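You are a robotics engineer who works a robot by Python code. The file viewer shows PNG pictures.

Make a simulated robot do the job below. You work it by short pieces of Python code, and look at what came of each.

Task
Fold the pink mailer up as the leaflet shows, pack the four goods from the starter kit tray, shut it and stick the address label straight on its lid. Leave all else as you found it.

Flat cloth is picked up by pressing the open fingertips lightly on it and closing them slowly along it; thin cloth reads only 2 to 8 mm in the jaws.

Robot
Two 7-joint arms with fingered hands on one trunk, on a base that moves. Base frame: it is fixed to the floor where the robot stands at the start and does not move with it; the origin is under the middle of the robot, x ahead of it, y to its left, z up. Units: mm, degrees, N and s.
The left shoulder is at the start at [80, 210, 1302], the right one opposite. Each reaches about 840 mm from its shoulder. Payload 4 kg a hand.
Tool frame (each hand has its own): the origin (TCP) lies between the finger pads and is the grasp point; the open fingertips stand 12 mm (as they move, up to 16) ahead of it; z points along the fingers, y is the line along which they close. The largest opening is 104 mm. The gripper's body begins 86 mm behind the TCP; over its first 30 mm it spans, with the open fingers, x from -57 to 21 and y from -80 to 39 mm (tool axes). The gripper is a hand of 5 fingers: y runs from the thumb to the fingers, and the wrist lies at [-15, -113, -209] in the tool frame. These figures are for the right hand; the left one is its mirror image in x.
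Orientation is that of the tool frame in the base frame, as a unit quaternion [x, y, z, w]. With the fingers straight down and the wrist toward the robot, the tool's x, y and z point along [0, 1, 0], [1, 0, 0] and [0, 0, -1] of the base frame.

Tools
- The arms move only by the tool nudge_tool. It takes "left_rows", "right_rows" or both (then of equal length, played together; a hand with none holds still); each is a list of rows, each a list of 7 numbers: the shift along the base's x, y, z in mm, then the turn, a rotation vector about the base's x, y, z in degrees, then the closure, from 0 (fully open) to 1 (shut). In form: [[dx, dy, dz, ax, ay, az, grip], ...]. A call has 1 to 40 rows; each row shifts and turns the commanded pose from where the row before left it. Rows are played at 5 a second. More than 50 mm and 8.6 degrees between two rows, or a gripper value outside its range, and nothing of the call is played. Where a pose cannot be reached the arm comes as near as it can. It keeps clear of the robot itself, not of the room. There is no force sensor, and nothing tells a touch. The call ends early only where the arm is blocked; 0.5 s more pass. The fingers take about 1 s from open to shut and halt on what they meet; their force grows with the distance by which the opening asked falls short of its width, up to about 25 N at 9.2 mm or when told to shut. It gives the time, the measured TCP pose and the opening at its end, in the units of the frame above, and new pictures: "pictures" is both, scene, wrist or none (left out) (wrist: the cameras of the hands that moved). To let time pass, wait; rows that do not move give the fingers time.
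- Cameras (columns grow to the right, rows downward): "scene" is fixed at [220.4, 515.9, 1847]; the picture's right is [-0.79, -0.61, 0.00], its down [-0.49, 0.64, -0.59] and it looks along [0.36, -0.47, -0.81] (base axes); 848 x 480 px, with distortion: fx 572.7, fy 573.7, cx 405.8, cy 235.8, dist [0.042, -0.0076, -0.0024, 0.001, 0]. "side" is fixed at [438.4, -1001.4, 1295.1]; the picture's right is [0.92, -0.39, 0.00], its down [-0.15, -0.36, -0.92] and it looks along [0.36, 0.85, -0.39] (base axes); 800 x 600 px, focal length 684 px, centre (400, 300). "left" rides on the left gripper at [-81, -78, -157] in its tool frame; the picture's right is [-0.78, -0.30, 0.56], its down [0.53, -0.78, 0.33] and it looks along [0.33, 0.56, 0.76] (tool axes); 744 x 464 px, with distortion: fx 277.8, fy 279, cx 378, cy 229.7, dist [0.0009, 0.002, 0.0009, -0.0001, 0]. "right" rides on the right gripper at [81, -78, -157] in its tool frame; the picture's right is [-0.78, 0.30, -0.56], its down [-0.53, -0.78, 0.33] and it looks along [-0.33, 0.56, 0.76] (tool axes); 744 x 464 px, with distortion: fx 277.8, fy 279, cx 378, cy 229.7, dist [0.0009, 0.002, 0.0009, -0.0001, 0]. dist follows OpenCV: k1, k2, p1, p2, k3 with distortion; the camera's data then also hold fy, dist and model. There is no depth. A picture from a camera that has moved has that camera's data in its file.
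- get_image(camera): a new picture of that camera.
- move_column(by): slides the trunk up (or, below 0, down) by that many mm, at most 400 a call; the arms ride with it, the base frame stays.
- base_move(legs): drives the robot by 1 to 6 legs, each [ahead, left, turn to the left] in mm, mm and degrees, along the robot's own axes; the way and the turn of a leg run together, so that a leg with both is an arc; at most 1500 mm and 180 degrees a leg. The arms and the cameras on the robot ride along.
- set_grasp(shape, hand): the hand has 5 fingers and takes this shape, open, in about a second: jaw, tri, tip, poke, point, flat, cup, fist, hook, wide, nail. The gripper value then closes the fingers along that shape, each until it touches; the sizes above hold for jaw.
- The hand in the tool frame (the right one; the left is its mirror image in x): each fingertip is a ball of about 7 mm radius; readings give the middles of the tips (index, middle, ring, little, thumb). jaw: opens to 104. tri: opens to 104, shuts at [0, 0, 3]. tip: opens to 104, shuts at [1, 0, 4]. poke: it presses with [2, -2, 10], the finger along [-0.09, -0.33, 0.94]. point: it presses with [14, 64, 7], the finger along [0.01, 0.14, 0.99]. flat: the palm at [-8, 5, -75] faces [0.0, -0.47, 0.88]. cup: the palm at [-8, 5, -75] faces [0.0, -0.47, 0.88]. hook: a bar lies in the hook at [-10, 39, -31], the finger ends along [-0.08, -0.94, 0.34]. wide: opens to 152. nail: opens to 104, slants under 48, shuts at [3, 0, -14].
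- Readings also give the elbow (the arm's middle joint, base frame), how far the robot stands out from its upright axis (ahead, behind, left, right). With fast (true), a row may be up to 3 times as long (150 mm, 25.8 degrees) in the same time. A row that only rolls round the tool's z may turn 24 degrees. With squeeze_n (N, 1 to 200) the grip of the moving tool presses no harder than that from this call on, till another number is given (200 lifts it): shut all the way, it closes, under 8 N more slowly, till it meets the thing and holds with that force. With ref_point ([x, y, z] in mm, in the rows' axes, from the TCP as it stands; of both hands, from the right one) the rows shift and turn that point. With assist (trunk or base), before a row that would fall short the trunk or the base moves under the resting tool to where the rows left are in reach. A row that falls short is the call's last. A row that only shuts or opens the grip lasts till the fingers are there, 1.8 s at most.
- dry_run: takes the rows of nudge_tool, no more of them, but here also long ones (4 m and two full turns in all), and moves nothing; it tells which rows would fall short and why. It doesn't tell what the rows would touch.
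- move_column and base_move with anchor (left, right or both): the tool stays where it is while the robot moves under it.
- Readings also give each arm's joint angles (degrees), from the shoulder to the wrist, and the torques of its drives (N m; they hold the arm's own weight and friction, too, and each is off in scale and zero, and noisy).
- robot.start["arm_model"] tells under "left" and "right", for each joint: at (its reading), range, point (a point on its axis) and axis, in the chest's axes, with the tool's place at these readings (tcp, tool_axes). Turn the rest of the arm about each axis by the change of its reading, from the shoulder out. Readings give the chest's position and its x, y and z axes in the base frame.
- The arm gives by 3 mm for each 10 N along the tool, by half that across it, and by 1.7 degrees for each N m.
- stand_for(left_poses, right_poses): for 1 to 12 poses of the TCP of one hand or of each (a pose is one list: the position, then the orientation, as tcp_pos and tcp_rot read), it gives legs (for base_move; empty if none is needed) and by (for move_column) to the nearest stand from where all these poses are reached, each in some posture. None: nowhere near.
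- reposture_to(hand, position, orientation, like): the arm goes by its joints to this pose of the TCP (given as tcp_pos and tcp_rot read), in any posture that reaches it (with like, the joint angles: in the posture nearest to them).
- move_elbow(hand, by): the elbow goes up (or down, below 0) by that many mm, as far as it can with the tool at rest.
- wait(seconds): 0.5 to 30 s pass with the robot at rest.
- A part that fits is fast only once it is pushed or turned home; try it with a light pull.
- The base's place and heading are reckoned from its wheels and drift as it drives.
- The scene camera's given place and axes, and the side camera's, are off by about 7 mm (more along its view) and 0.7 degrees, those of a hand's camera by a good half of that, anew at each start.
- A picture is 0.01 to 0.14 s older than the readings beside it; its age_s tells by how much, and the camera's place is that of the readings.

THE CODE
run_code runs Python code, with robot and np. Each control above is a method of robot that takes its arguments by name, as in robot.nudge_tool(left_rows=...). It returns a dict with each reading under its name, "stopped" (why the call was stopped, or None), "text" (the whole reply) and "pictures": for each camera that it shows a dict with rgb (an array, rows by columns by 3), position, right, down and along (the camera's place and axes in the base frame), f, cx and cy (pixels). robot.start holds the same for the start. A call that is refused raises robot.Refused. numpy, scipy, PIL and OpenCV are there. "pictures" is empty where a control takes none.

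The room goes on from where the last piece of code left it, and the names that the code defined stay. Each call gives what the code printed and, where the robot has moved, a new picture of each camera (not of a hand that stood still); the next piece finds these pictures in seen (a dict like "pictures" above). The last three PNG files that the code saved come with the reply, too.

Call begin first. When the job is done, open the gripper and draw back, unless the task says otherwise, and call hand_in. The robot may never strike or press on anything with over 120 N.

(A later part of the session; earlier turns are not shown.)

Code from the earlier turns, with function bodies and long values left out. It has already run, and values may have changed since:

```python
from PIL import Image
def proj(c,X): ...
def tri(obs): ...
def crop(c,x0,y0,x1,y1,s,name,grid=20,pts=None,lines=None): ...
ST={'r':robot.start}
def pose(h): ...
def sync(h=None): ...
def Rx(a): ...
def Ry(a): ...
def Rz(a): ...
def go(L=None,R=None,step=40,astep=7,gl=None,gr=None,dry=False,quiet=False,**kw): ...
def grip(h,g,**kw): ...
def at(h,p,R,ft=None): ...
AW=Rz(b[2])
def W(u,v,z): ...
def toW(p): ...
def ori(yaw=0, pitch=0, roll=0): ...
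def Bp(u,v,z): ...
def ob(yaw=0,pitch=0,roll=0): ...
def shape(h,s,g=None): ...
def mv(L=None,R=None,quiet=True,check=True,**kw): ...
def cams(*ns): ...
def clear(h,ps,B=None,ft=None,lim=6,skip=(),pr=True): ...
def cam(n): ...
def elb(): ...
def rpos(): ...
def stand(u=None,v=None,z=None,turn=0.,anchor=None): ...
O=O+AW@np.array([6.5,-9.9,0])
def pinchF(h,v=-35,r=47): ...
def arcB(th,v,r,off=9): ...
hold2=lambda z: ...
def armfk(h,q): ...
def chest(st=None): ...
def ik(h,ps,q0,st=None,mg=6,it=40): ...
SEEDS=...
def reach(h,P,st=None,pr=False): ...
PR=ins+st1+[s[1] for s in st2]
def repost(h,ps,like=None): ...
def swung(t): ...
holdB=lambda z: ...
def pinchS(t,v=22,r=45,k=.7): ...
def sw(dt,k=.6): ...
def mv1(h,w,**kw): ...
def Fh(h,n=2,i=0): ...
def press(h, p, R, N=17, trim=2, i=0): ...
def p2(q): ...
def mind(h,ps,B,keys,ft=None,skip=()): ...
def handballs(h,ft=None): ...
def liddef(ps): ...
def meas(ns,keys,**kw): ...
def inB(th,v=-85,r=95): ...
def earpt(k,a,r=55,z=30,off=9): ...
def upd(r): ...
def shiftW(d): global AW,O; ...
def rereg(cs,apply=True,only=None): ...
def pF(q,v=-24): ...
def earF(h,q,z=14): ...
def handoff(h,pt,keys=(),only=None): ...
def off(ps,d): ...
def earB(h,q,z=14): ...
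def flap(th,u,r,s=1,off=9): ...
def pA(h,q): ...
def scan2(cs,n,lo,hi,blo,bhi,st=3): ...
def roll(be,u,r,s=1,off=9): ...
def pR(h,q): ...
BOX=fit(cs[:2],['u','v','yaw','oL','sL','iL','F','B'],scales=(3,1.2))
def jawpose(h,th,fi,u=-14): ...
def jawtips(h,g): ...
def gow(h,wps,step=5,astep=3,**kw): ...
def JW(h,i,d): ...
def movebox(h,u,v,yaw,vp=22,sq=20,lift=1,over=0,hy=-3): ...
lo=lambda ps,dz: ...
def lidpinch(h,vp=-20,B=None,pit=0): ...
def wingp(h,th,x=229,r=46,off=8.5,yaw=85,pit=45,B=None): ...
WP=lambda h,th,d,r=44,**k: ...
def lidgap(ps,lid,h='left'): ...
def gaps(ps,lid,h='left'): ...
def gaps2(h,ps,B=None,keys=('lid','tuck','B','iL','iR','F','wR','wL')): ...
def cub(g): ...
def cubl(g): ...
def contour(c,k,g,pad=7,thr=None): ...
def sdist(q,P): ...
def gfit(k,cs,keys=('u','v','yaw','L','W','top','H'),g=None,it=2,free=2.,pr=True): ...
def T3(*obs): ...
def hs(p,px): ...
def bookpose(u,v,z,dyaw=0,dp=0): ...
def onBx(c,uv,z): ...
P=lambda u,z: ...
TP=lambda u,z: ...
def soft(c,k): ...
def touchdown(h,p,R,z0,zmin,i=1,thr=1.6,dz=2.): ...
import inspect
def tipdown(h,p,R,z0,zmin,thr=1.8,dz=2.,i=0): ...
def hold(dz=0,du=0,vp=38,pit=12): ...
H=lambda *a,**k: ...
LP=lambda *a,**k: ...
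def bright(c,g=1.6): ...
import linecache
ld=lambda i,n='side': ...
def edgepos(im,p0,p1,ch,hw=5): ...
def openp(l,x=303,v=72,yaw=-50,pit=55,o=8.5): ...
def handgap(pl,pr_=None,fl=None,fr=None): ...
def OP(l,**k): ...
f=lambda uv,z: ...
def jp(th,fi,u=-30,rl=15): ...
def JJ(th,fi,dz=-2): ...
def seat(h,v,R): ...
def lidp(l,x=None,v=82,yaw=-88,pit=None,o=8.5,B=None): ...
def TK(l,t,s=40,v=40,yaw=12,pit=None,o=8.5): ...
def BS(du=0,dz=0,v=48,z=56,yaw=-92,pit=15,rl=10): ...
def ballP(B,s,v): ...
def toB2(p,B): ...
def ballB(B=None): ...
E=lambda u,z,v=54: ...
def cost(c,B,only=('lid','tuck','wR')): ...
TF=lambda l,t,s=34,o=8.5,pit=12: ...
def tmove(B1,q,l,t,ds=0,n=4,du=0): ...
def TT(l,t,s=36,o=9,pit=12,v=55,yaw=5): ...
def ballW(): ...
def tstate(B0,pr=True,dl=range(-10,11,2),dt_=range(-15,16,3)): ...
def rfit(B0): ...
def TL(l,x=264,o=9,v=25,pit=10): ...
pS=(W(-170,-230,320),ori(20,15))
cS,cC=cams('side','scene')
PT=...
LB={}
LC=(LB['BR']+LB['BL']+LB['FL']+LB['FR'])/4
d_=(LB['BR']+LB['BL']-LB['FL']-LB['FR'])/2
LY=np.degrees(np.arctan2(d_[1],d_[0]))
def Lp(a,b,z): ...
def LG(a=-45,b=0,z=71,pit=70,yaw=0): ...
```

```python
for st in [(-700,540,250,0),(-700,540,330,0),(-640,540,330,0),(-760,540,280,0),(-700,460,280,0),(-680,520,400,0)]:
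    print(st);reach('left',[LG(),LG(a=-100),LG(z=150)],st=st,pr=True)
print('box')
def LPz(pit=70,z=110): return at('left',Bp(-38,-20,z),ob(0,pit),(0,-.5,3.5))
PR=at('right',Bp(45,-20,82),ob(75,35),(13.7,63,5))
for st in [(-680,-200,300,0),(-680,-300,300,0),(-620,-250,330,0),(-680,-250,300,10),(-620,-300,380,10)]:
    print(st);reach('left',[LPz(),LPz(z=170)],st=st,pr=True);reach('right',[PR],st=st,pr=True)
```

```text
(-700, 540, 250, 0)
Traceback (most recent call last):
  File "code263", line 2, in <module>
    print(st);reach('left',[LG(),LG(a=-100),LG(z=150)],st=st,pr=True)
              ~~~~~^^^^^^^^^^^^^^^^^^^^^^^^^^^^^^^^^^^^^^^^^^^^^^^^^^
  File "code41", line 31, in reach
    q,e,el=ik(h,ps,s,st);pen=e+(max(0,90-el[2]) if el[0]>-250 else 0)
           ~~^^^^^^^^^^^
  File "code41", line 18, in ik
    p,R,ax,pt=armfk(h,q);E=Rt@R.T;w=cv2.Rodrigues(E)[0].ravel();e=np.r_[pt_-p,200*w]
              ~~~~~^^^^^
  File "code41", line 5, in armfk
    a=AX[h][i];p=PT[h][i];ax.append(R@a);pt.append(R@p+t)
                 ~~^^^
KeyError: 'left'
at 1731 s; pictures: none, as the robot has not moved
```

```python
src=[l for l in linecache.cache['code41'][2] if 'PT' in l and '=' in l][:2];print(src)
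am=robot.start['arm_model']
PT={h:np.array(am[h]['point'],float) for h in('left','right')}
p,R,ax,pt=armfk('left',np.array(ST['r']['left_joint angles']));c0,C=chest();print(C@p+c0-pose('left')[0])
for st in [(-700,540,250,0),(-700,540,330,0),(-640,540,330,0),(-760,540,280,0),(-700,460,280,0),(-680,520,400,0)]:
    print(st);reach('left',[LG(),LG(a=-100),LG(z=150)],st=st,pr=True)
print('box')
def LPz(pit=70,z=110): return at('left',Bp(-38,-20,z),ob(0,pit),(0,-.5,3.5))
PRz=at('right',Bp(45,-20,82),ob(75,35),(13.7,63,5))
for st in [(-680,-200,300,0),(-680,-300,300,0),(-620,-250,330,0),(-680,-250,300,10),(-620,-300,380,10)]:
    print(st);reach('left',[LPz(),LPz(z=170)],st=st,pr=True);reach('right',[PRz],st=st,pr=True)
```

```text
['        a=AX[h][i];p=PT[h][i];ax.append(R@a);pt.append(R@p+t)\n', "AX={h:np.array(AM[h]['axis'])/np.linalg.norm(AM[h]['axis'],axis=1)[:,None] for h in AM};PT={h:np.array(AM[h]['point']) for h in AM}\n"]
[-2.5 -0.7  1.4]
(-700, 540, 250, 0)
left pen 0 [ 62.  45. -83.  80.  51.  20.  -6.] [-537.  945.   37.]
left pen 0 [ 76.  46. -96.  90.  56.  21. -10.] [-587.  967.   45.]
left pen 0 [ 58.  44. -68.  88.  49.   3.  -7.] [-527.  933.   30.]
(-700, 540, 330, 0)
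left pen 0 [ 59.  45. -93.  67.  52.  36.  -4.] [-525.  943.  120.]
left pen 0 [  73.   46. -105.   77.   54.   37.   -7.] [-574.  965.  125.]
left pen 0 [ 62.  45. -84.  80.  51.  20.  -6.] [-537.  946.  117.]
(-640, 540, 330, 0)
left pen 0 [  75.   42. -104.   80.   50.   34.   -7.] [-525.  952.  110.]
left pen 0 [  93.   39. -113.   88.   38.   33.   -0.] [-587.  945.  103.]
left pen 0 [ 77.  42. -94.  92.  52.  18. -11.] [-535.  951.  108.]
(-760, 540, 280, 0)
left pen 0 [ 47.  53. -85.  60.  57.  31.  -1.] [-532.  939.   99.]
left pen 0 [ 61.  49. -91.  73.  55.  29.  -4.] [-586.  959.   85.]
left pen 0 [ 49.  54. -73.  70.  55.  16.  -5.] [-537.  942.   98.]
(-700, 460, 280, 0)
left pen 0 [  66.   59. -100.   68.   56.   36.    7.] [-531.  914.  127.]
left pen 0 [  79.   57. -104.   78.   51.   36.    8.] [-588.  924.  122.]
left pen 0 [  67.   74. -105.   78.   79.   34.   -3.] [-524.  944.  202.]
(-680, 520, 400, 0)
left pen 0 [  57.   46. -104.   54.   55.   51.    1.] [-498.  924.  194.]
left pen 0 [  74.   42. -110.   65.   45.   48.    2.] [-560.  932.  181.]
left pen 0 [  65.   49. -101.   72.   56.   37.   -4.] [-522.  946.  206.]
box
(-680, -200, 300, 0)
left pen 0 [ 23.  22. -58.  86. -88. -49.  95.] [-513.   65.   17.]
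left pen 0 [ 18.  25. -50.  94. -76. -48.  80.] [-496.   60.   22.]
right pen 66 [ -3.  71. -44.  18. 112. -59. -92.] [-321. -407.  187.]
(-680, -300, 300, 0)
left pen 0 [ 46.  18. -62.  91. -92. -32. 101.] [-555.  -18.   12.]
left pen 0 [ 32.  18. -43.  98. -73. -27.  77.] [-539.  -37.   10.]
right pen 83 [-13.  70. -43.  18. 112. -47. -90.] [-325. -463.  187.]
(-620, -250, 330, 0)
left pen 0 [ 95. -42. -68.  96. -61.  29.  22.] [-541. -247.  112.]
left pen 0 [ 95. -44. -75. 105. -77.  20.  37.] [-539. -255.  120.]
right pen 40 [ -8.  67. -44.  18. 114. -59. -94.] [-269. -435.  201.]
(-680, -250, 300, 10)
left pen 0 [  1.  21. -32.  81. -97. -35. 100.] [-549.   -1.   14.]
left pen 0 [  7.  27. -40.  88. -77. -38.  82.] [-524.   18.   25.]
right pen 48 [  3.  70. -42.  18. 112. -60. -91.] [-287. -425.  184.]
(-620, -300, 380, 10)
left pen 0 [ 98. -30. -81.  81. -46.  30.  16.] [-547. -231.  122.]
left pen 0 [ 97. -30. -86.  92. -52.  19.  23.] [-551. -229.  121.]
right pen 35 [ -2.  62. -42.  18. 114. -55. -97.] [-249. -451.  227.]
at 1731 s; pictures: none, as the robot has not moved
```

```python
print(rpos(), BOX)
```

```text
(np.float64(-571.6996563401707), np.float64(18.299527019679683), np.float64(556.4999999999999), np.float64(-0.3062693027777783)) {'F': 86.64210467131663, 'B': 90, 'lid': 92.3, 'tuck': 88, 'eFL': 88, 'eBL': 87, 'wL': 93.5, 'oL': 90, 'sL': 90, 'iL': 90, 'eFR': 90, 'eBR': 90, 'wR': 93.5, 'oR': 90, 'sR': 90, 'iR': 90, 'u': -8.958928332701609, 'v': -36.62832896391409, 'yaw': 14.296161230615166, 'z': 1.0, 'pitch': 0.0, 'roll': 0.0}
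at 1731 s; pictures: none, as the robot has not moved
```

```python
cs=cams('scene','side')
```

```text
at 1731 s; pictures: none, as the robot has not moved
```

```python
cs=cams('scene','side')
Image.fromarray(cs[0]['rgb']).resize((1696,960),Image.LANCZOS).save('a.png')
Image.fromarray(cs[1]['rgb']).resize((1600,1200),Image.LANCZOS).save('b.png')
print(O,AW)
```

```text
[ 748.8 -402.5  840.5] [[ 1.  -0.2  0. ]
 [ 0.2  1.   0. ]
 [ 0.   0.   1. ]]
at 1731 s; pictures: a.png, b.png
```

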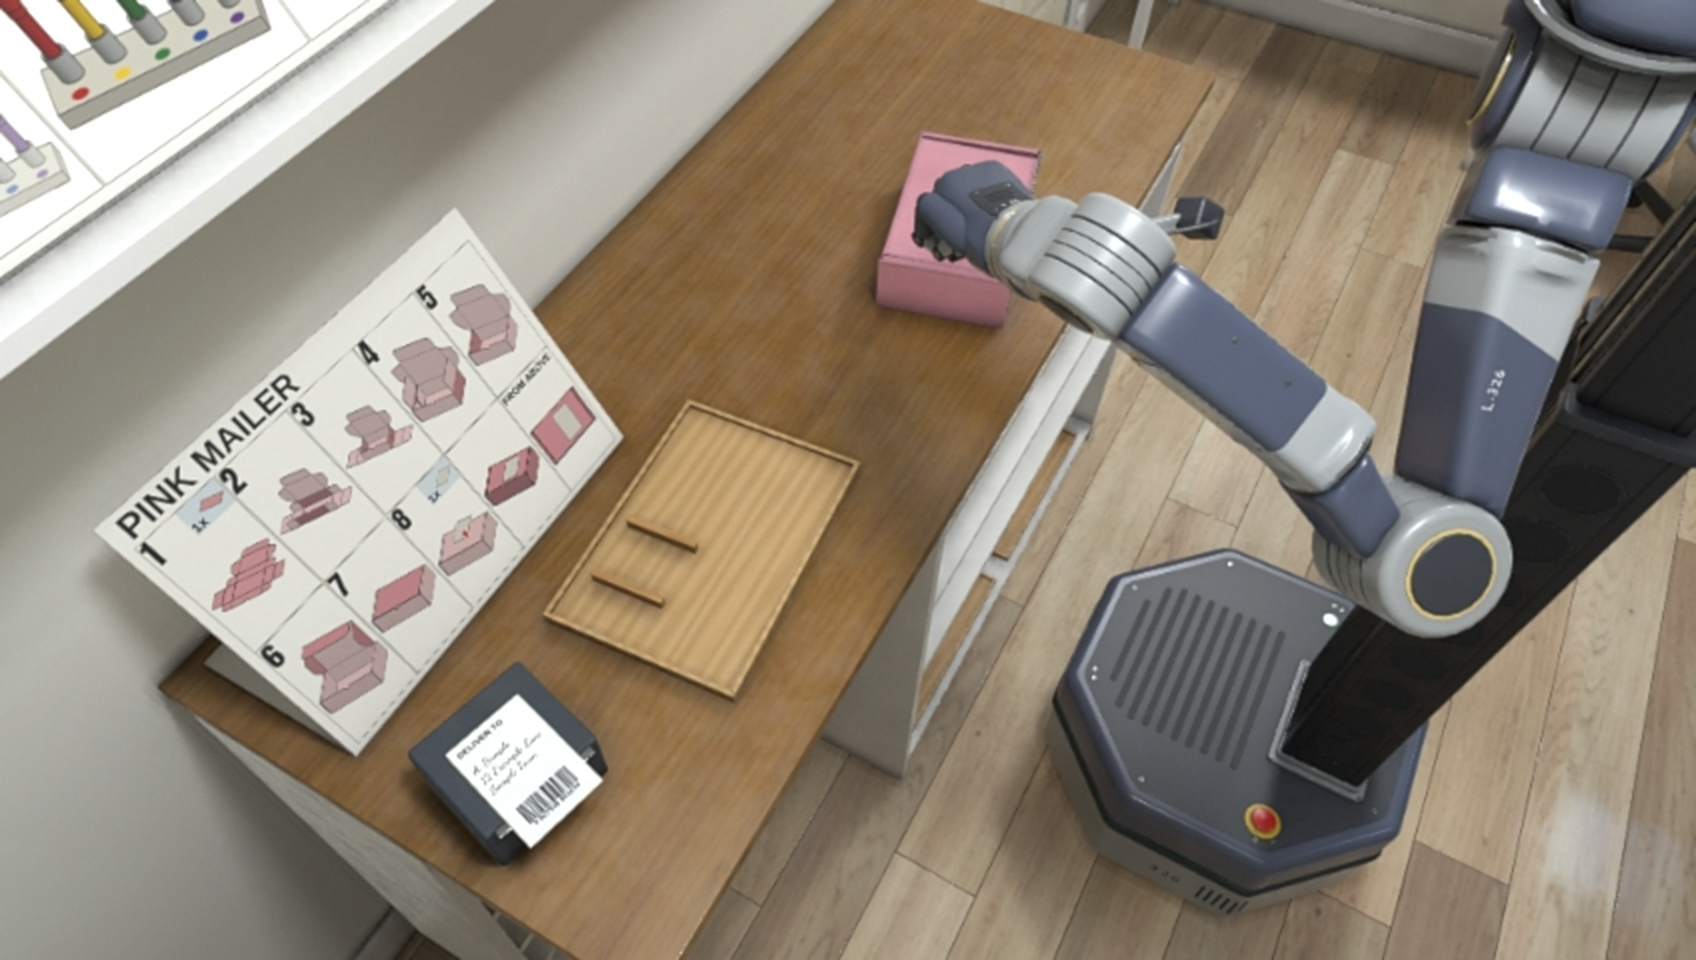

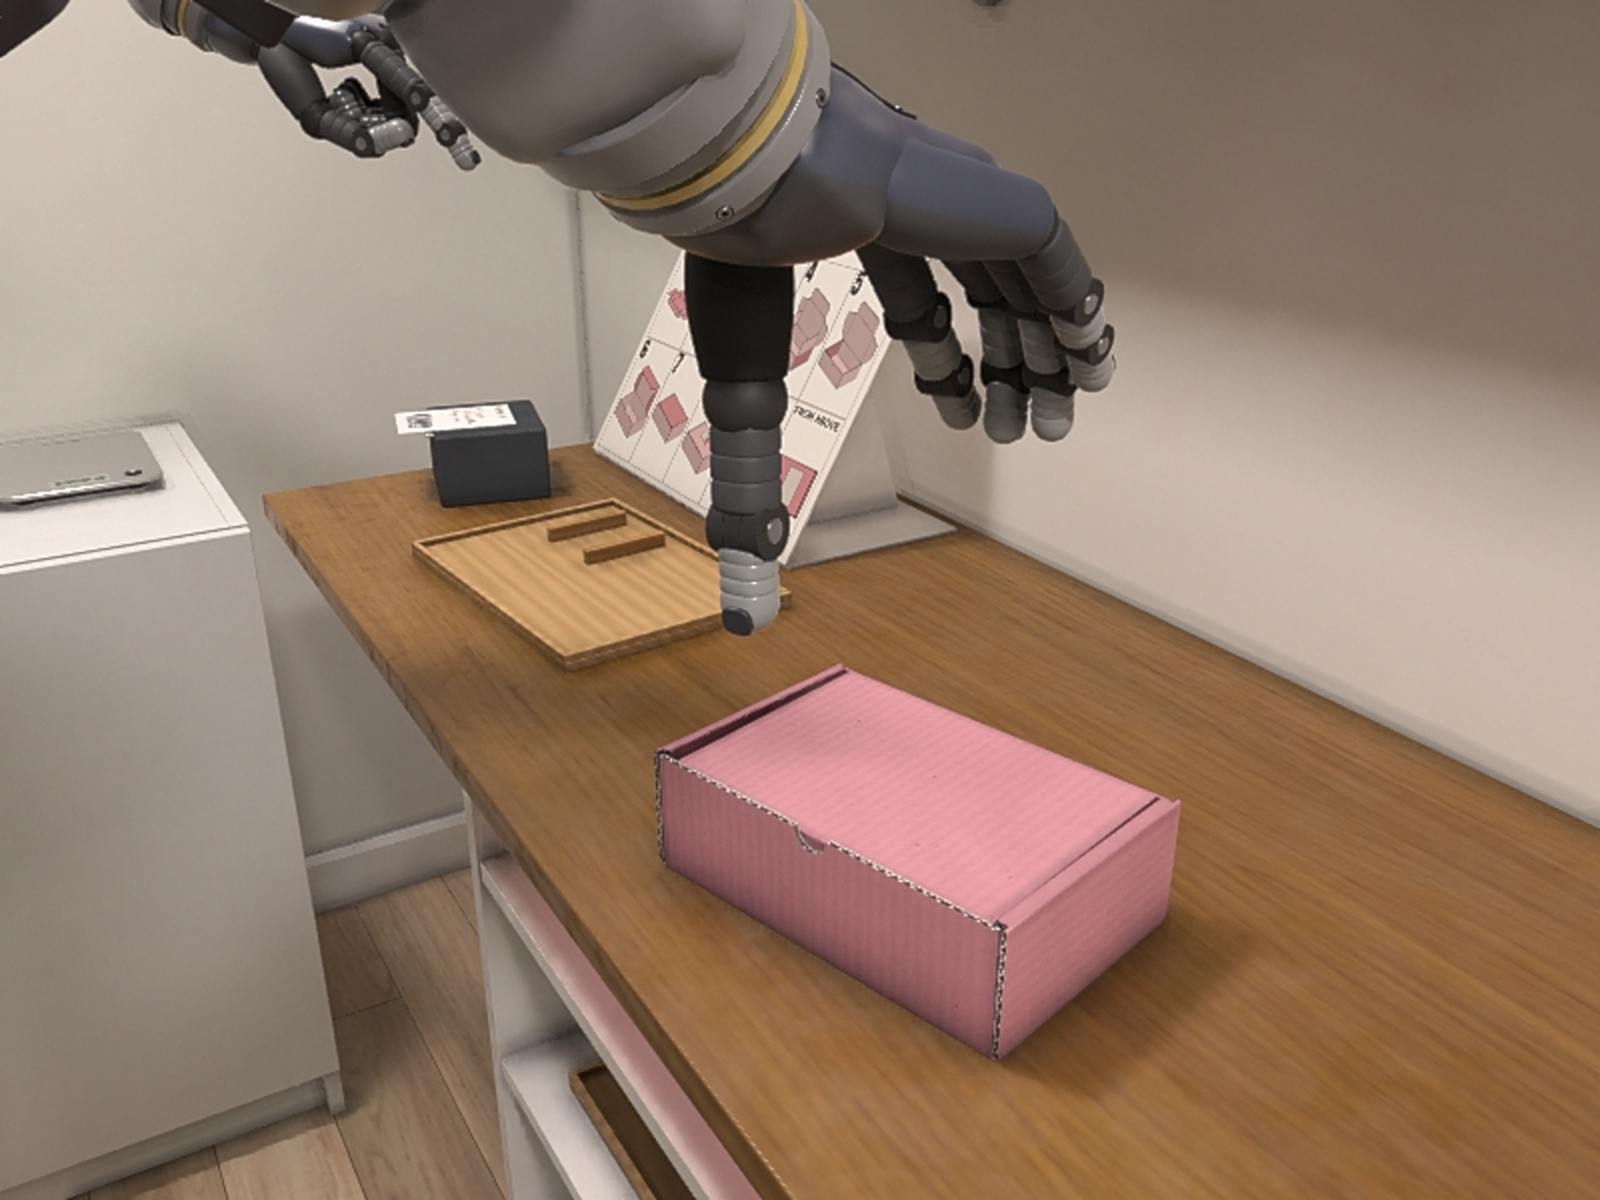

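```python
print(SEEDS)
def armpts(h,q,st):
    c0,C=chest(st);p,R,ax,pt=armfk(h,q)
    return np.array([toW(C@x+c0) for x in pt])
def cabclear(P_):
    out=[]
    for a,b,r in ((P_[1],P_[3],65),(P_[3],P_[5],52)):
        X=a+(b-a)*np.linspace(0,1,20)[:,None]
        d=np.sqrt(np.maximum(930-X[:,1],0)**2+np.maximum(X[:,2]-70,0)**2+np.maximum(X[:,0]+184,0)**2)-r
        out.append(d.min())
    return np.round(out)
for st in [(-680,520,400,0),(-680,440,400,0),(-640,400,400,0),(-680,440,340,0),(-640,440,440,0),(-600,400,440,0),(-660,480,400,15)]:
  for yw in (0,12,25):
    ps=LG(yaw=yw);res=[]
    for s in SEEDS:
        q,e,el=ik('left',ps,s,st)
        if e<1: res.append((cabclear(armpts('left',q,st))[1],q.round(),el.round()))
    res.sort(key=lambda x:-x[0])
    print(st,yw,res[0] if res else None,len(res))
```

```text
[[60, 55, -70, 90, 50, -60, 0], [30, 80, -75, 60, 70, -70, 0], [60, 30, -40, 90, 90, -60, -40], [80, 50, -110, 100, 20, -40, 20], [50, 80, -90, 60, 110, -70, -60], [55, 55, -57, 45, 119, -67, 60]]
(-680, 520, 400, 0) 0 (np.float64(30.0), array([  36.,   19.,  -27.,   54.,  151.,  -44., -142.]), array([-537.,  786.,  111.])) 6
(-680, 520, 400, 0) 12 (np.float64(79.0), array([ 45.,  17., -48.,  60.,   7.,  35.,   6.]), array([-554.,  795.,  110.])) 6
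(-680, 520, 400, 0) 25 (np.float64(102.0), array([ 35.,  16., -46.,  61.,  39.,  38., -27.]), array([-552.,  781.,  108.])) 6
(-680, 440, 400, 0) 0 (np.float64(30.0), array([  42.,   26.,  -24.,   45.,  143.,  -53., -133.]), array([-517.,  734.,  124.])) 6
(-680, 440, 400, 0) 12 (np.float64(79.0), array([ 61.,  30., -73.,  54.,  22.,  40.,   9.]), array([-545.,  788.,  139.])) 6
(-680, 440, 400, 0) 25 (np.float64(133.0), array([ 35.,  16., -27.,  58.,   8.,  34.,  -1.]), array([-550.,  695.,  107.])) 6
(-640, 400, 400, 0) 0 (np.float64(30.0), array([  67.,   55., -119.,   48.,   58.,   62.,   16.]), array([-476.,  849.,  238.])) 6
(-640, 400, 400, 0) 12 (np.float64(79.0), array([ 77.,  36., -93.,  58.,  32.,  44.,   9.]), array([-537.,  789.,  160.])) 6
(-640, 400, 400, 0) 25 (np.float64(133.0), array([ 72.,  19., -70.,  64.,  21.,  35.,  -2.]), array([-549.,  702.,  114.])) 6
(-680, 440, 340, 0) 0 (np.float64(30.0), array([  45.,   24.,  -25.,   60.,  134.,  -45., -121.]), array([-529.,  731.,   59.])) 6
(-680, 440, 340, 0) 12 (np.float64(79.0), array([ 67.,  30., -73.,  68.,  19.,  29.,  11.]), array([-560.,  793.,   78.])) 6
(-680, 440, 340, 0) 25 (np.float64(133.0), array([ 34.,  14., -24.,  72.,   5.,  22.,   1.]), array([-557.,  688.,   45.])) 6
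(-640, 440, 440, 0) 0 (np.float64(30.0), array([  48.,   22.,  -30.,   43.,  146.,  -59., -138.]), array([-502.,  729.,  156.])) 6
(-640, 440, 440, 0) 12 (np.float64(79.0), array([ 70.,  27., -82.,  52.,  22.,  47.,   9.]), array([-531.,  784.,  172.])) 6
(-640, 440, 440, 0) 25 (np.float64(133.0), array([ 59.,  14., -58.,  57.,  18.,  42.,  -5.]), array([-540.,  713.,  147.])) 6
(-600, 400, 440, 0) 0 (np.float64(30.0), array([ 77.,  37., -93.,  45.,  14.,  60.,  28.]), array([-498.,  792.,  202.])) 6
(-600, 400, 440, 0) 12 (np.float64(79.0), array([  84.,   34., -101.,   55.,   30.,   52.,   10.]), array([-519.,  781.,  193.])) 6
(-600, 400, 440, 0) 25 (np.float64(133.0), array([ 87.,  24., -97.,  61.,  37.,  47.,  -9.]), array([-533.,  736.,  168.])) 6
(-660, 480, 400, 15) 0 (np.float64(30.0), array([  15.,   29.,  -20.,   41.,  151.,  -48., -141.]), array([-529.,  773.,  128.])) 6
(-660, 480, 400, 15) 12 (np.float64(79.0), array([ 24.,  27., -46.,  49.,  12.,  38.,   8.]), array([-550.,  791.,  126.])) 6
(-660, 480, 400, 15) 25 (np.float64(133.0), array([-34.,  24.,  44.,  51., -27.,  37.,   9.]), array([-536.,  655.,  121.])) 6
at 1731 s; pictures: none, as the robot has not moved
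```

```python
shape('left','jaw')
print(elb())
stand(-645,400)
print(elb(), toW(pose('left')[0]), toW(pose('right')[0]))
```

```text
left jaw 96.2 [[-5.4, 59.3, 3.5], [11.4, 58.6, 4.0], [28.1, 58.9, 1.9], [42.9, 57.0, -18.5], [-0.1, -58.5, 1.3]]
elbows W [-521.8  430.3  334.6] [-549.4 -486.8  551.9] q [ 94.  44. -62. 109.  88. -81. -41.] [  97.   88. -108.  131.   50.  -29.   33.]
None
stand [-650.8  400.   557.5    0.6]
elbows W [-603.8  815.4  335.6] [-616.3 -104.5  550.5] q [ 94.  44. -62. 109.  88. -81. -41.] [  97.   88. -108.  131.   50.  -29.   33.]
None [-229.7  723.2  352.2] [-244.3  161.7  320. ]
at 1736 s; pictures: scene, right, left, side
```

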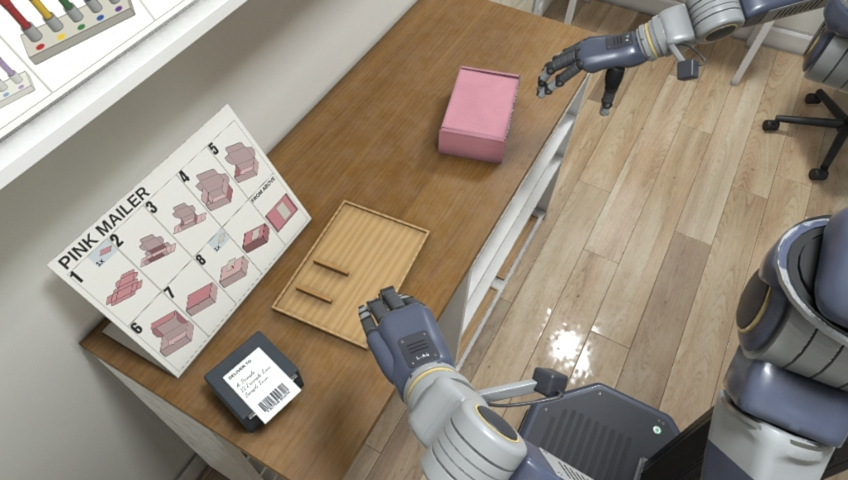

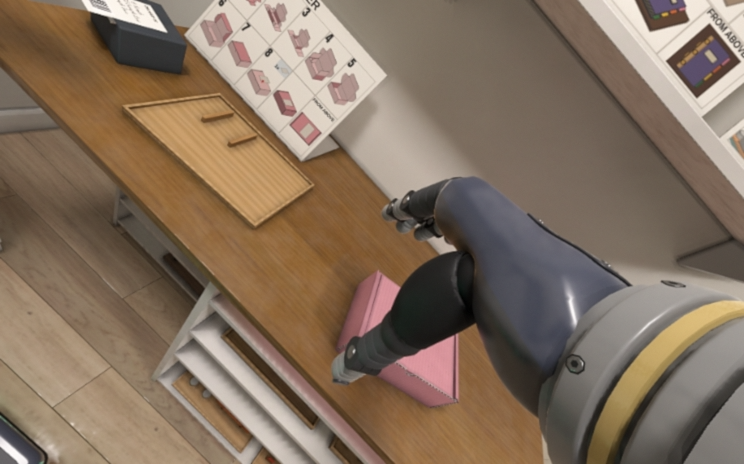

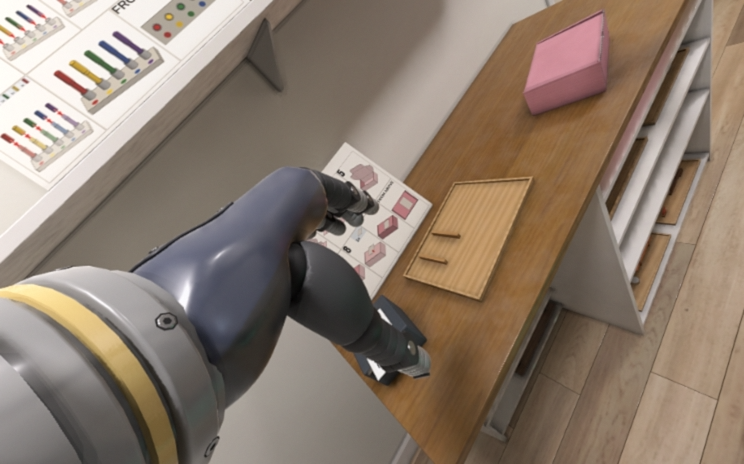

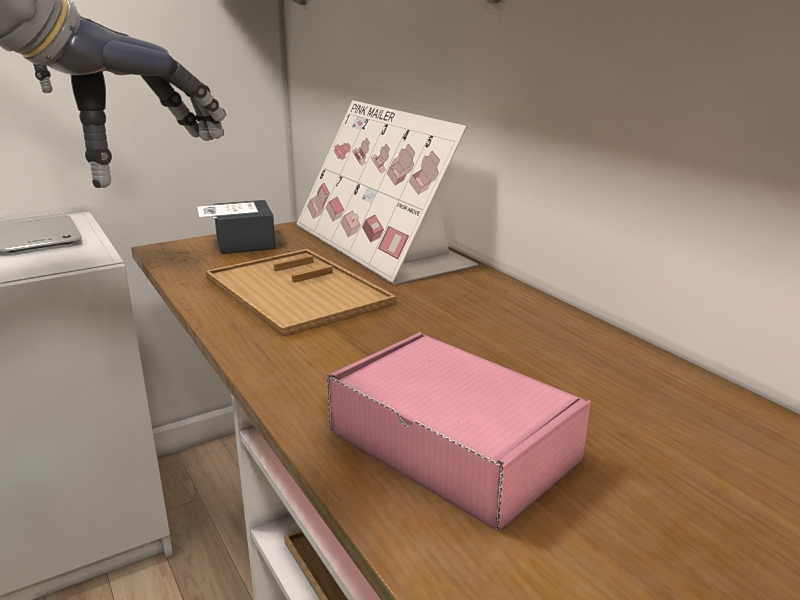

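```python
cl,cr=cams('left','right')
rereg([cl,cr],apply=False)
corn=[Lp(a,b,71) for a,b in ((55.8,37.3),(55.8,-37.3),(-55.8,-37.3),(-55.8,37.3))]
crop(cr,40,0,260,110,6,'a.png',pts=corn)
crop(cl,330,280,450,400,6,'b.png',pts=corn)
```

```text
drift [[ 0.1 16.  -0. ]
 [ 3.7 19.1 -0.4]]
at 1738 s; pictures: a.png, b.png
```

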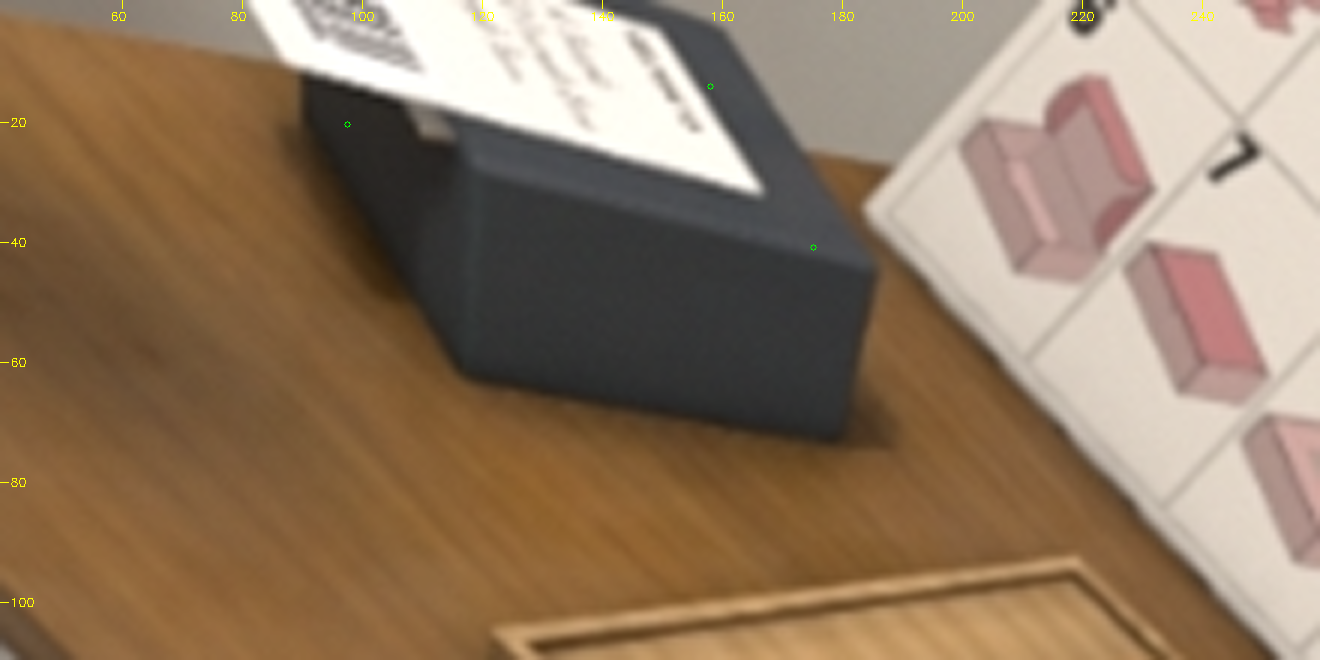

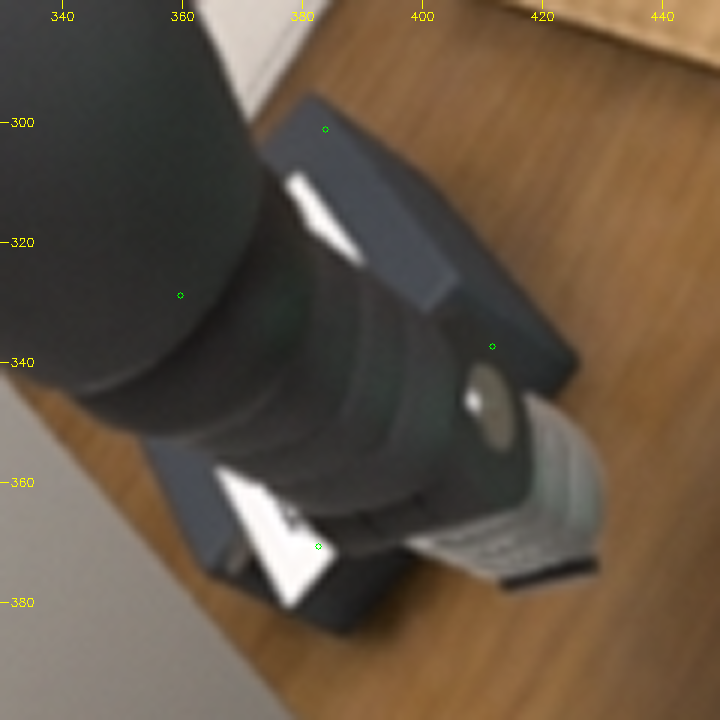

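```python
shiftW([2,18,-0.2]);sync();print(np.round(rpos(),1))
mv(L=(W(-150,790,330),ori(LY,35)))
stand(z=450)
grip('left',0.7)
elb()
cl=cam('left')
corn=[Lp(a,b,71) for a,b in ((55.8,37.3),(55.8,-37.3),(-55.8,-37.3),(-55.8,37.3))]
print(proj(cl,np.array(corn)))
```

```text
[-654.2  379.8  557.5    0.8]
stand [-654.2  379.8  450.3    0.8]
left width 31.4 [[-6.8, 18.4, 3.1], [10.8, 22.7, 3.5], [27.8, 24.7, 1.3], [43.0, 24.3, -12.1], [-1.3, -21.1, 1.5]]
elbows W [-601.5  749.6  195.7] [-619.5 -123.9  447.7] q [ 92.  33. -59.  99.  77. -57. -44.] [  97.   88. -108.  131.   50.  -29.   33.]
[[419.9 272.5]
 [460.4 249.1]
 [478.2 298.5]
 [425.  325. ]]
at 1745 s; pictures: scene, right, left, side
```

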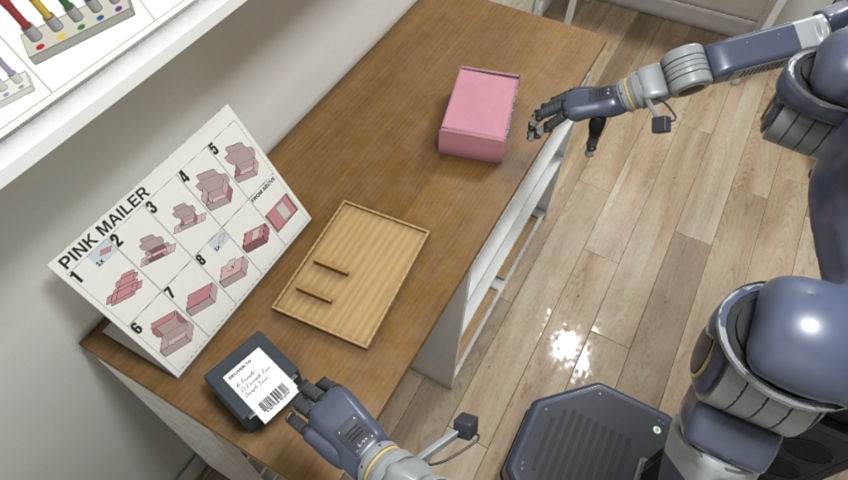

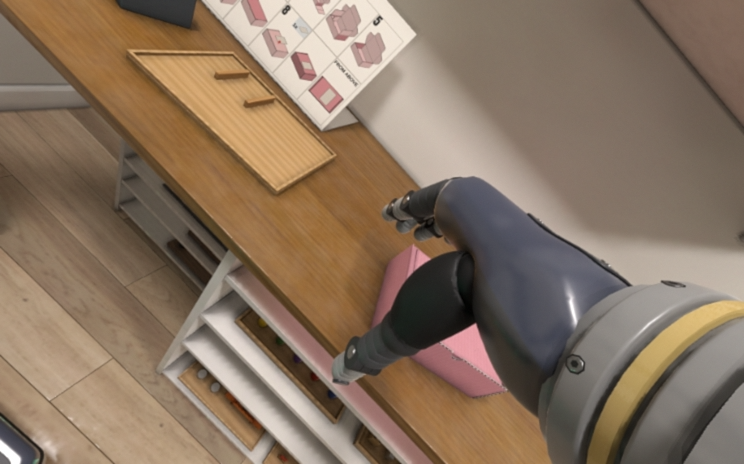

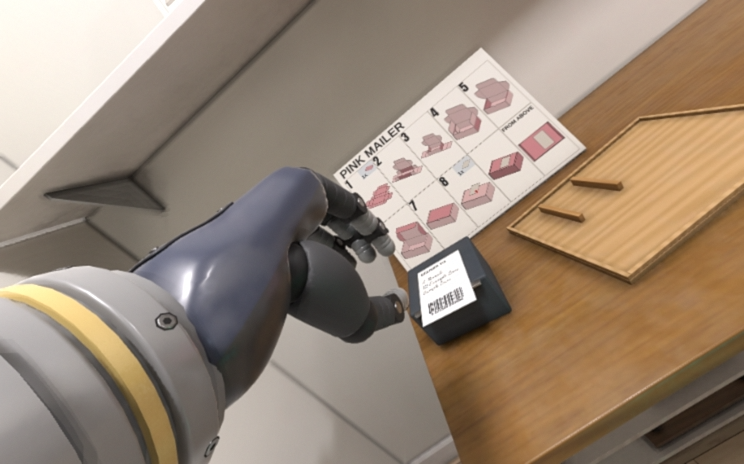

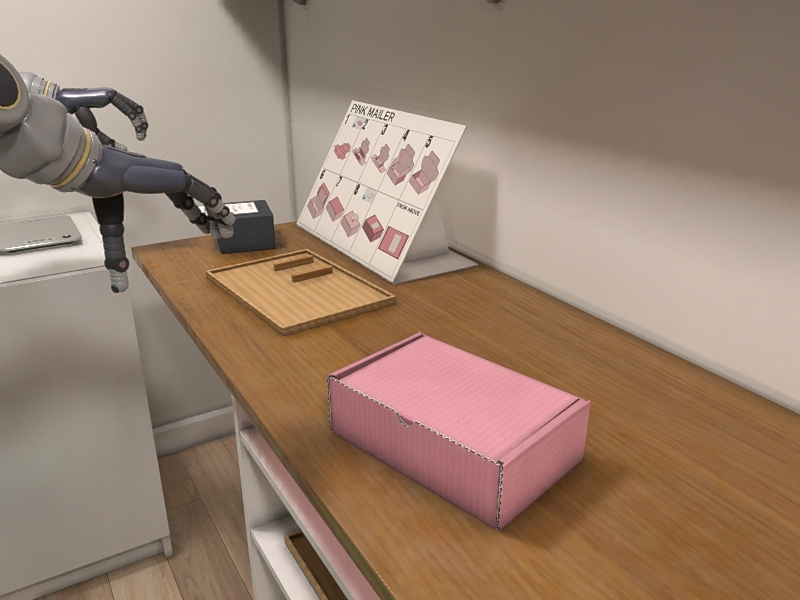

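```python
c1=cl
mv(L=(Lp(-60,60,175),ori(LY,40)))
c2=cam('left');elb()
uv=proj(c2,np.array(corn));print(uv)
x0,y0=(uv.min(0)-45).astype(int);x1,y1=(uv.max(0)+45).astype(int)
crop(c2,x0,y0,x1,y1,5,'a.png',pts=corn)
uv=proj(c1,np.array(corn))
x0,y0=(uv.min(0)-25).astype(int);x1,y1=(uv.max(0)+25).astype(int)
crop(c1,x0,y0,x1,y1,8,'b.png',pts=corn)
t=go(L=[LG(-90,0,150,70),LG(-90,0,71,70),LG(-45)],dry=True)
```

```text
elbows W [-508.2  778.9  222.3] [-621.  -123.7  447.5] q [ 66.  44. -47.  61.  98. -43. -71.] [  97.   88. -108.  131.   50.  -29.   33.]
[[462.6 277.9]
 [528.7 242.3]
 [592.4 319.2]
 [484.2 363. ]]
every row is in reach
left fingertips at the last pose, as now bent (base frame): [[613.0, 370.0, 933.0], [614.0, 387.0, 933.0], [613.0, 405.0, 934.0], [603.0, 421.0, 940.0], [596.0, 378.0, 889.0]]
at 1747 s; pictures: scene, left, side, a.png, b.png
```

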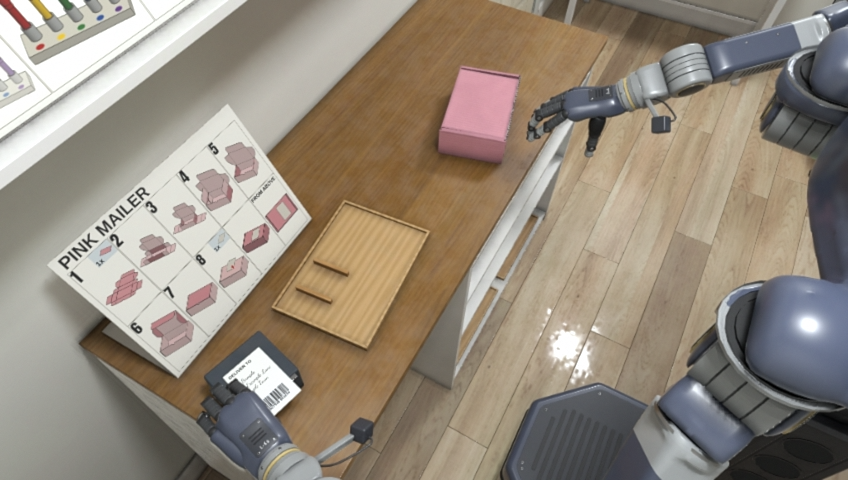

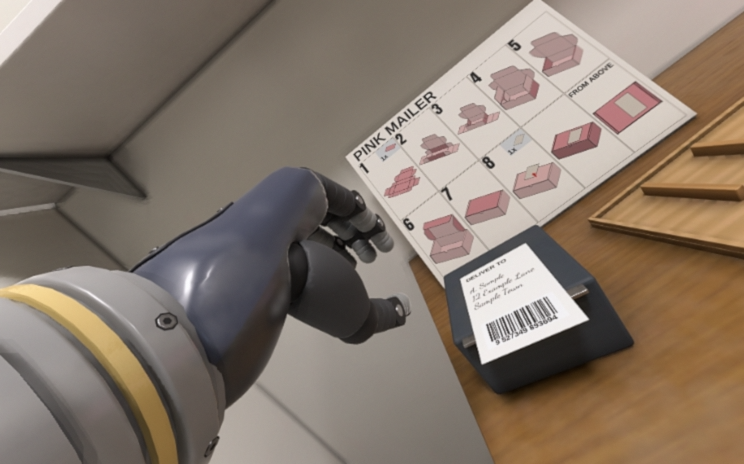

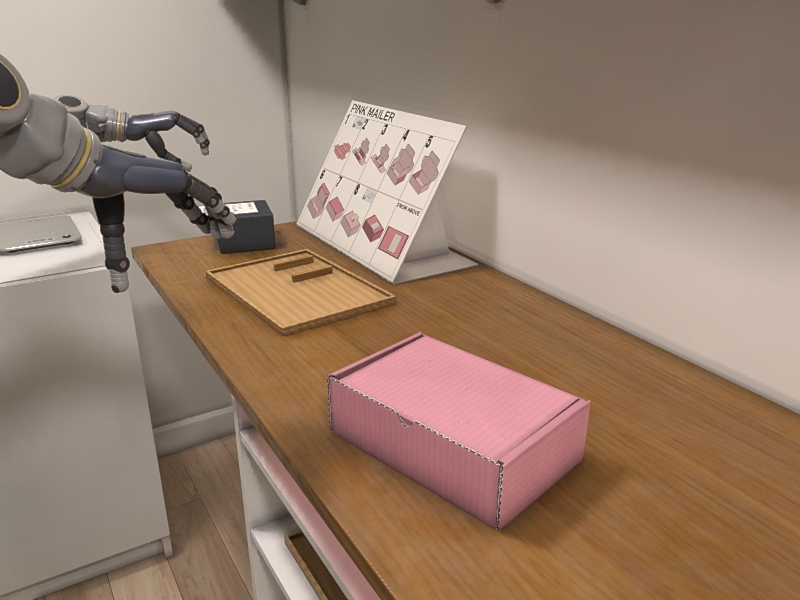

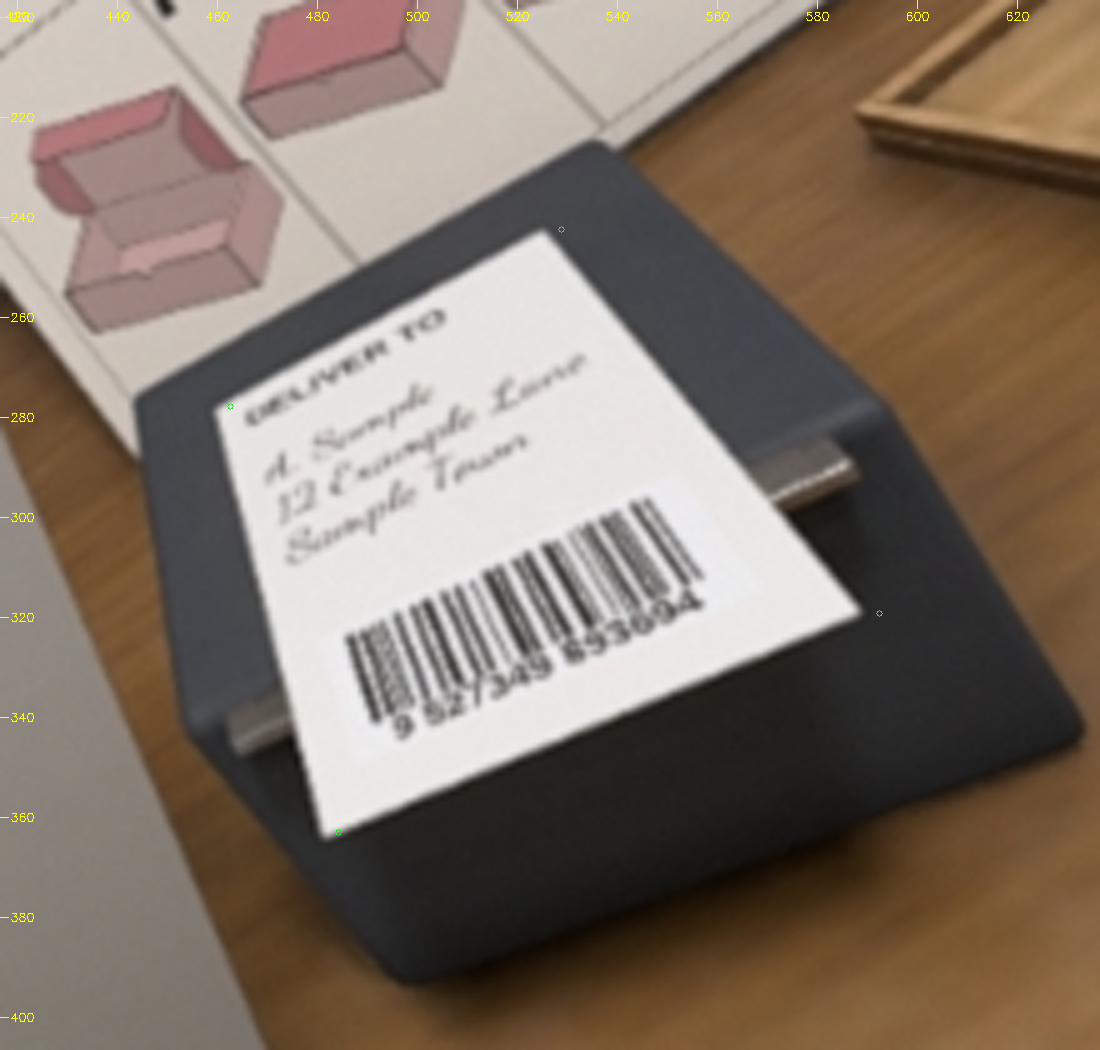

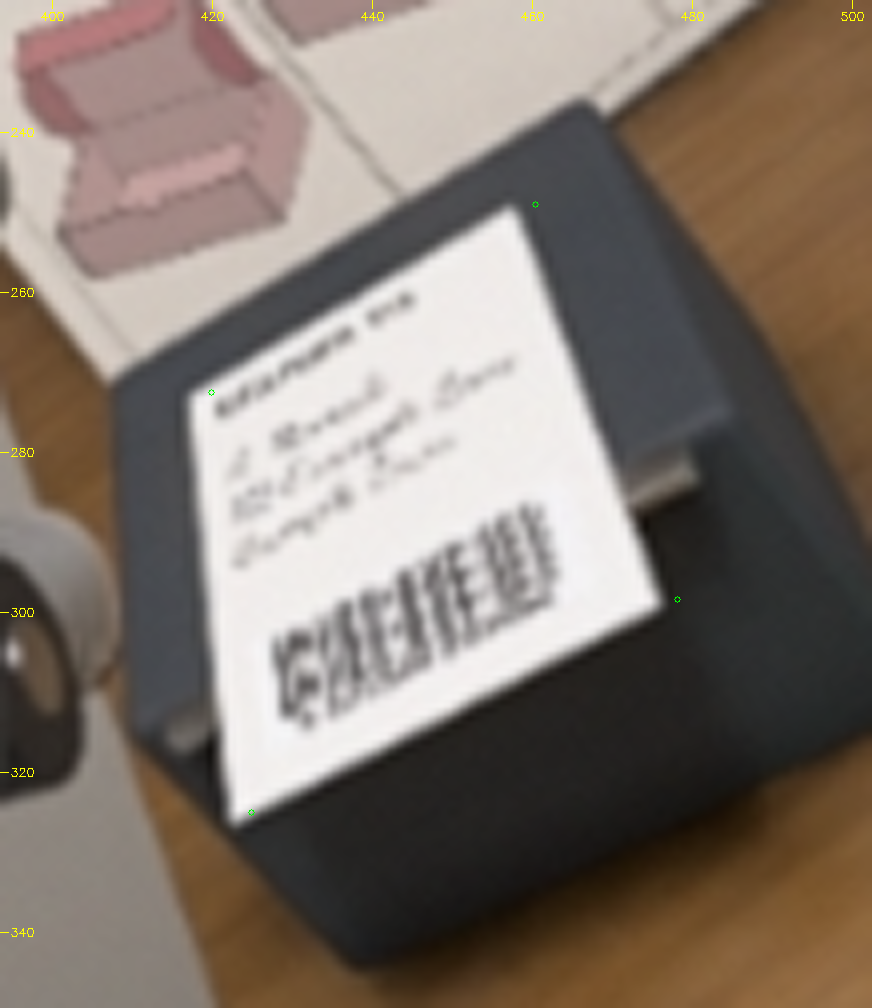

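```python
from scipy.ndimage import map_coordinates
from scipy.optimize import least_squares
def quadedges(c,quad,search=5,n=24,margin=.08,chan=None,sides=(0,1,2,3),minstep=25):
    # subpixel bright->dark edge points along each side of an image quad given by 3D corners
    g=c['rgb'].astype(float).min(2) if chan is None else c['rgb'][...,chan].astype(float)
    cen=proj(c,np.array([np.mean(quad,0)]))[0];out=[]
    for k in sides:
        A,B=quad[k],quad[(k+1)%4];ts=np.linspace(margin,1-margin,n)
        Pp=proj(c,A+(B-A)*ts[:,None]);Pq=proj(c,A+(B-A)*(ts[:,None]+.01))
        for t,p,q in zip(ts,Pp,Pq):
            d=(q-p)/np.linalg.norm(q-p);nn=np.array([-d[1],d[0]])
            if nn@(p-cen)<0: nn=-nn
            s=np.arange(-search,search+.01,.25);xy=p+s[:,None]*nn
            if xy.min()<1 or xy[:,0].max()>g.shape[1]-2 or xy[:,1].max()>g.shape[0]-2: continue
            v=sum(map_coordinates(g,[xy[:,1]+j*d[1],xy[:,0]+j*d[0]],order=1) for j in(-1,0,1))/3
            dv=v[:-6]-v[6:];i=dv.argmax()
            if dv[i]<minstep or i==0 or i==len(dv)-1: continue
            lo,hi=max(0,i-4),min(len(dv),i+5);w=np.maximum(dv[lo:hi]-dv[i]*.6,0)
            out.append((k,t,p+nn*(s[3:-3][lo:hi]@w/w.sum()),nn))
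    return out
LW,LH=111.6,74.6
def labquad(x,dims=None):
    a,b=(LW,LH) if dims is None else dims
    R=Rz(x[3])@Ry(x[4])@Rx(x[5])
    return np.array([W(*(np.array(x[:3])+R@np.array([i*a/2,j*b/2,0]))) for i,j in((1,1),(1,-1),(-1,-1),(-1,1))])
def labfit(cs,x0,free=(0,1,2,3,4,5),searches=(6,3,2),dims=False,**kw):
    x=np.r_[np.array(x0,float),LW,LH];fr=list(free)+([6,7] if dims else [])
    for s in searches:
        E=[quadedges(c,labquad(x[:6],x[6:]),s,**kw) for c in cs]
        def f(y):
            z=x.copy();z[fr]=y;Q=labquad(z[:6],z[6:]);r=[]
            for c,e in zip(cs,E):
                if not e: continue
                X=np.array([Q[k]+(Q[(k+1)%4]-Q[k])*t for k,t,_,_ in e])
                r+=list(np.sum((proj(c,X)-np.array([a[2] for a in e]))*np.array([a[3] for a in e]),1))
            return np.array(r)
        o=least_squares(f,x[fr],loss='soft_l1',f_scale=.3);x[fr]=o.x
    print('label',x.round(2),'n',[len(e) for e in E],'med res %.2f'%np.median(abs(o.fun)));return x
x=labfit([c1,c2],[LC[0],LC[1],71,LY,0,0],dims=True)
x=labfit([c2],[LC[0],LC[1],71,LY,0,0])
x=labfit([c1],[LC[0],LC[1],71,LY,0,0])
x=labfit([c1,c2],[LC[0],LC[1],71,LY,0,0],free=(0,1,2,3))
print(LC)
```

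```text
label [ 17.  766.8  74.  -13.6  -0.9  -0.  109.6  74.4] n [96, 96] med res 0.19
label [ 18.4 766.5  73.1 -13.6  -0.3  -0.2 111.6  74.6] n [96] med res 0.04
label [ 13.2 767.   76.8 -13.6  -0.3  -0.1 111.6  74.6] n [96] med res 0.04
label [ 17.1 766.8  74.1 -13.5   0.    0.  111.6  74.6] n [96, 96] med res 0.25
[ 19.1 764.   71. ]
at 1747 s; pictures: none, as the robot has not moved
```

```python
LC=np.array([18.4,766.5,73.]);LY=-13.6
mv(L=[LG(-100,0,170,55)],step=20,astep=4);elb()
mv(L=[LG(-100,0,140,70)],step=20,astep=4);elb()
print(armpts('left',ST['r']['left_joints'] if 'left_joints' in ST['r'] else 0,None).round() if 'left_joints' in ST['r'] else list(ST['r'].keys()))
clear('left',LG(-45,0,73,70),lim=30)
```

```text
elbows W [-559.4  695.6  168.1] [-617.3 -122.8  447.7] q [ 73.  23. -41.  75. 106. -48. -89.] [  97.   88. -108.  131.   50.  -29.   33.]
elbows W [-543.1  683.6  164.2] [-622.2 -122.6  447. ] q [  63.   22.  -31.   56.  132.  -60. -119.] [  97.   88. -108.  131.   50.  -29.   33.]
['stopped', 'text', 't', 'left_tcp_pos', 'left_tcp_rot', 'left_width', 'left_shape', 'left_fingertips', 'left_joint angles', 'left_joint torques', 'left_elbow', 'right_tcp_pos', 'right_tcp_rot', 'right_width', 'right_shape', 'right_fingertips', 'right_joint angles', 'right_joint torques', 'right_elbow', "left joints allow a turn about the tool's z of", 'trunk travel left (down, up)', 'robot x, y, heading', 'stands out', 'chest position', 'chest axes', 'pictures']
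left table/wrist:23
at 1750 s; pictures: scene, left, side
```

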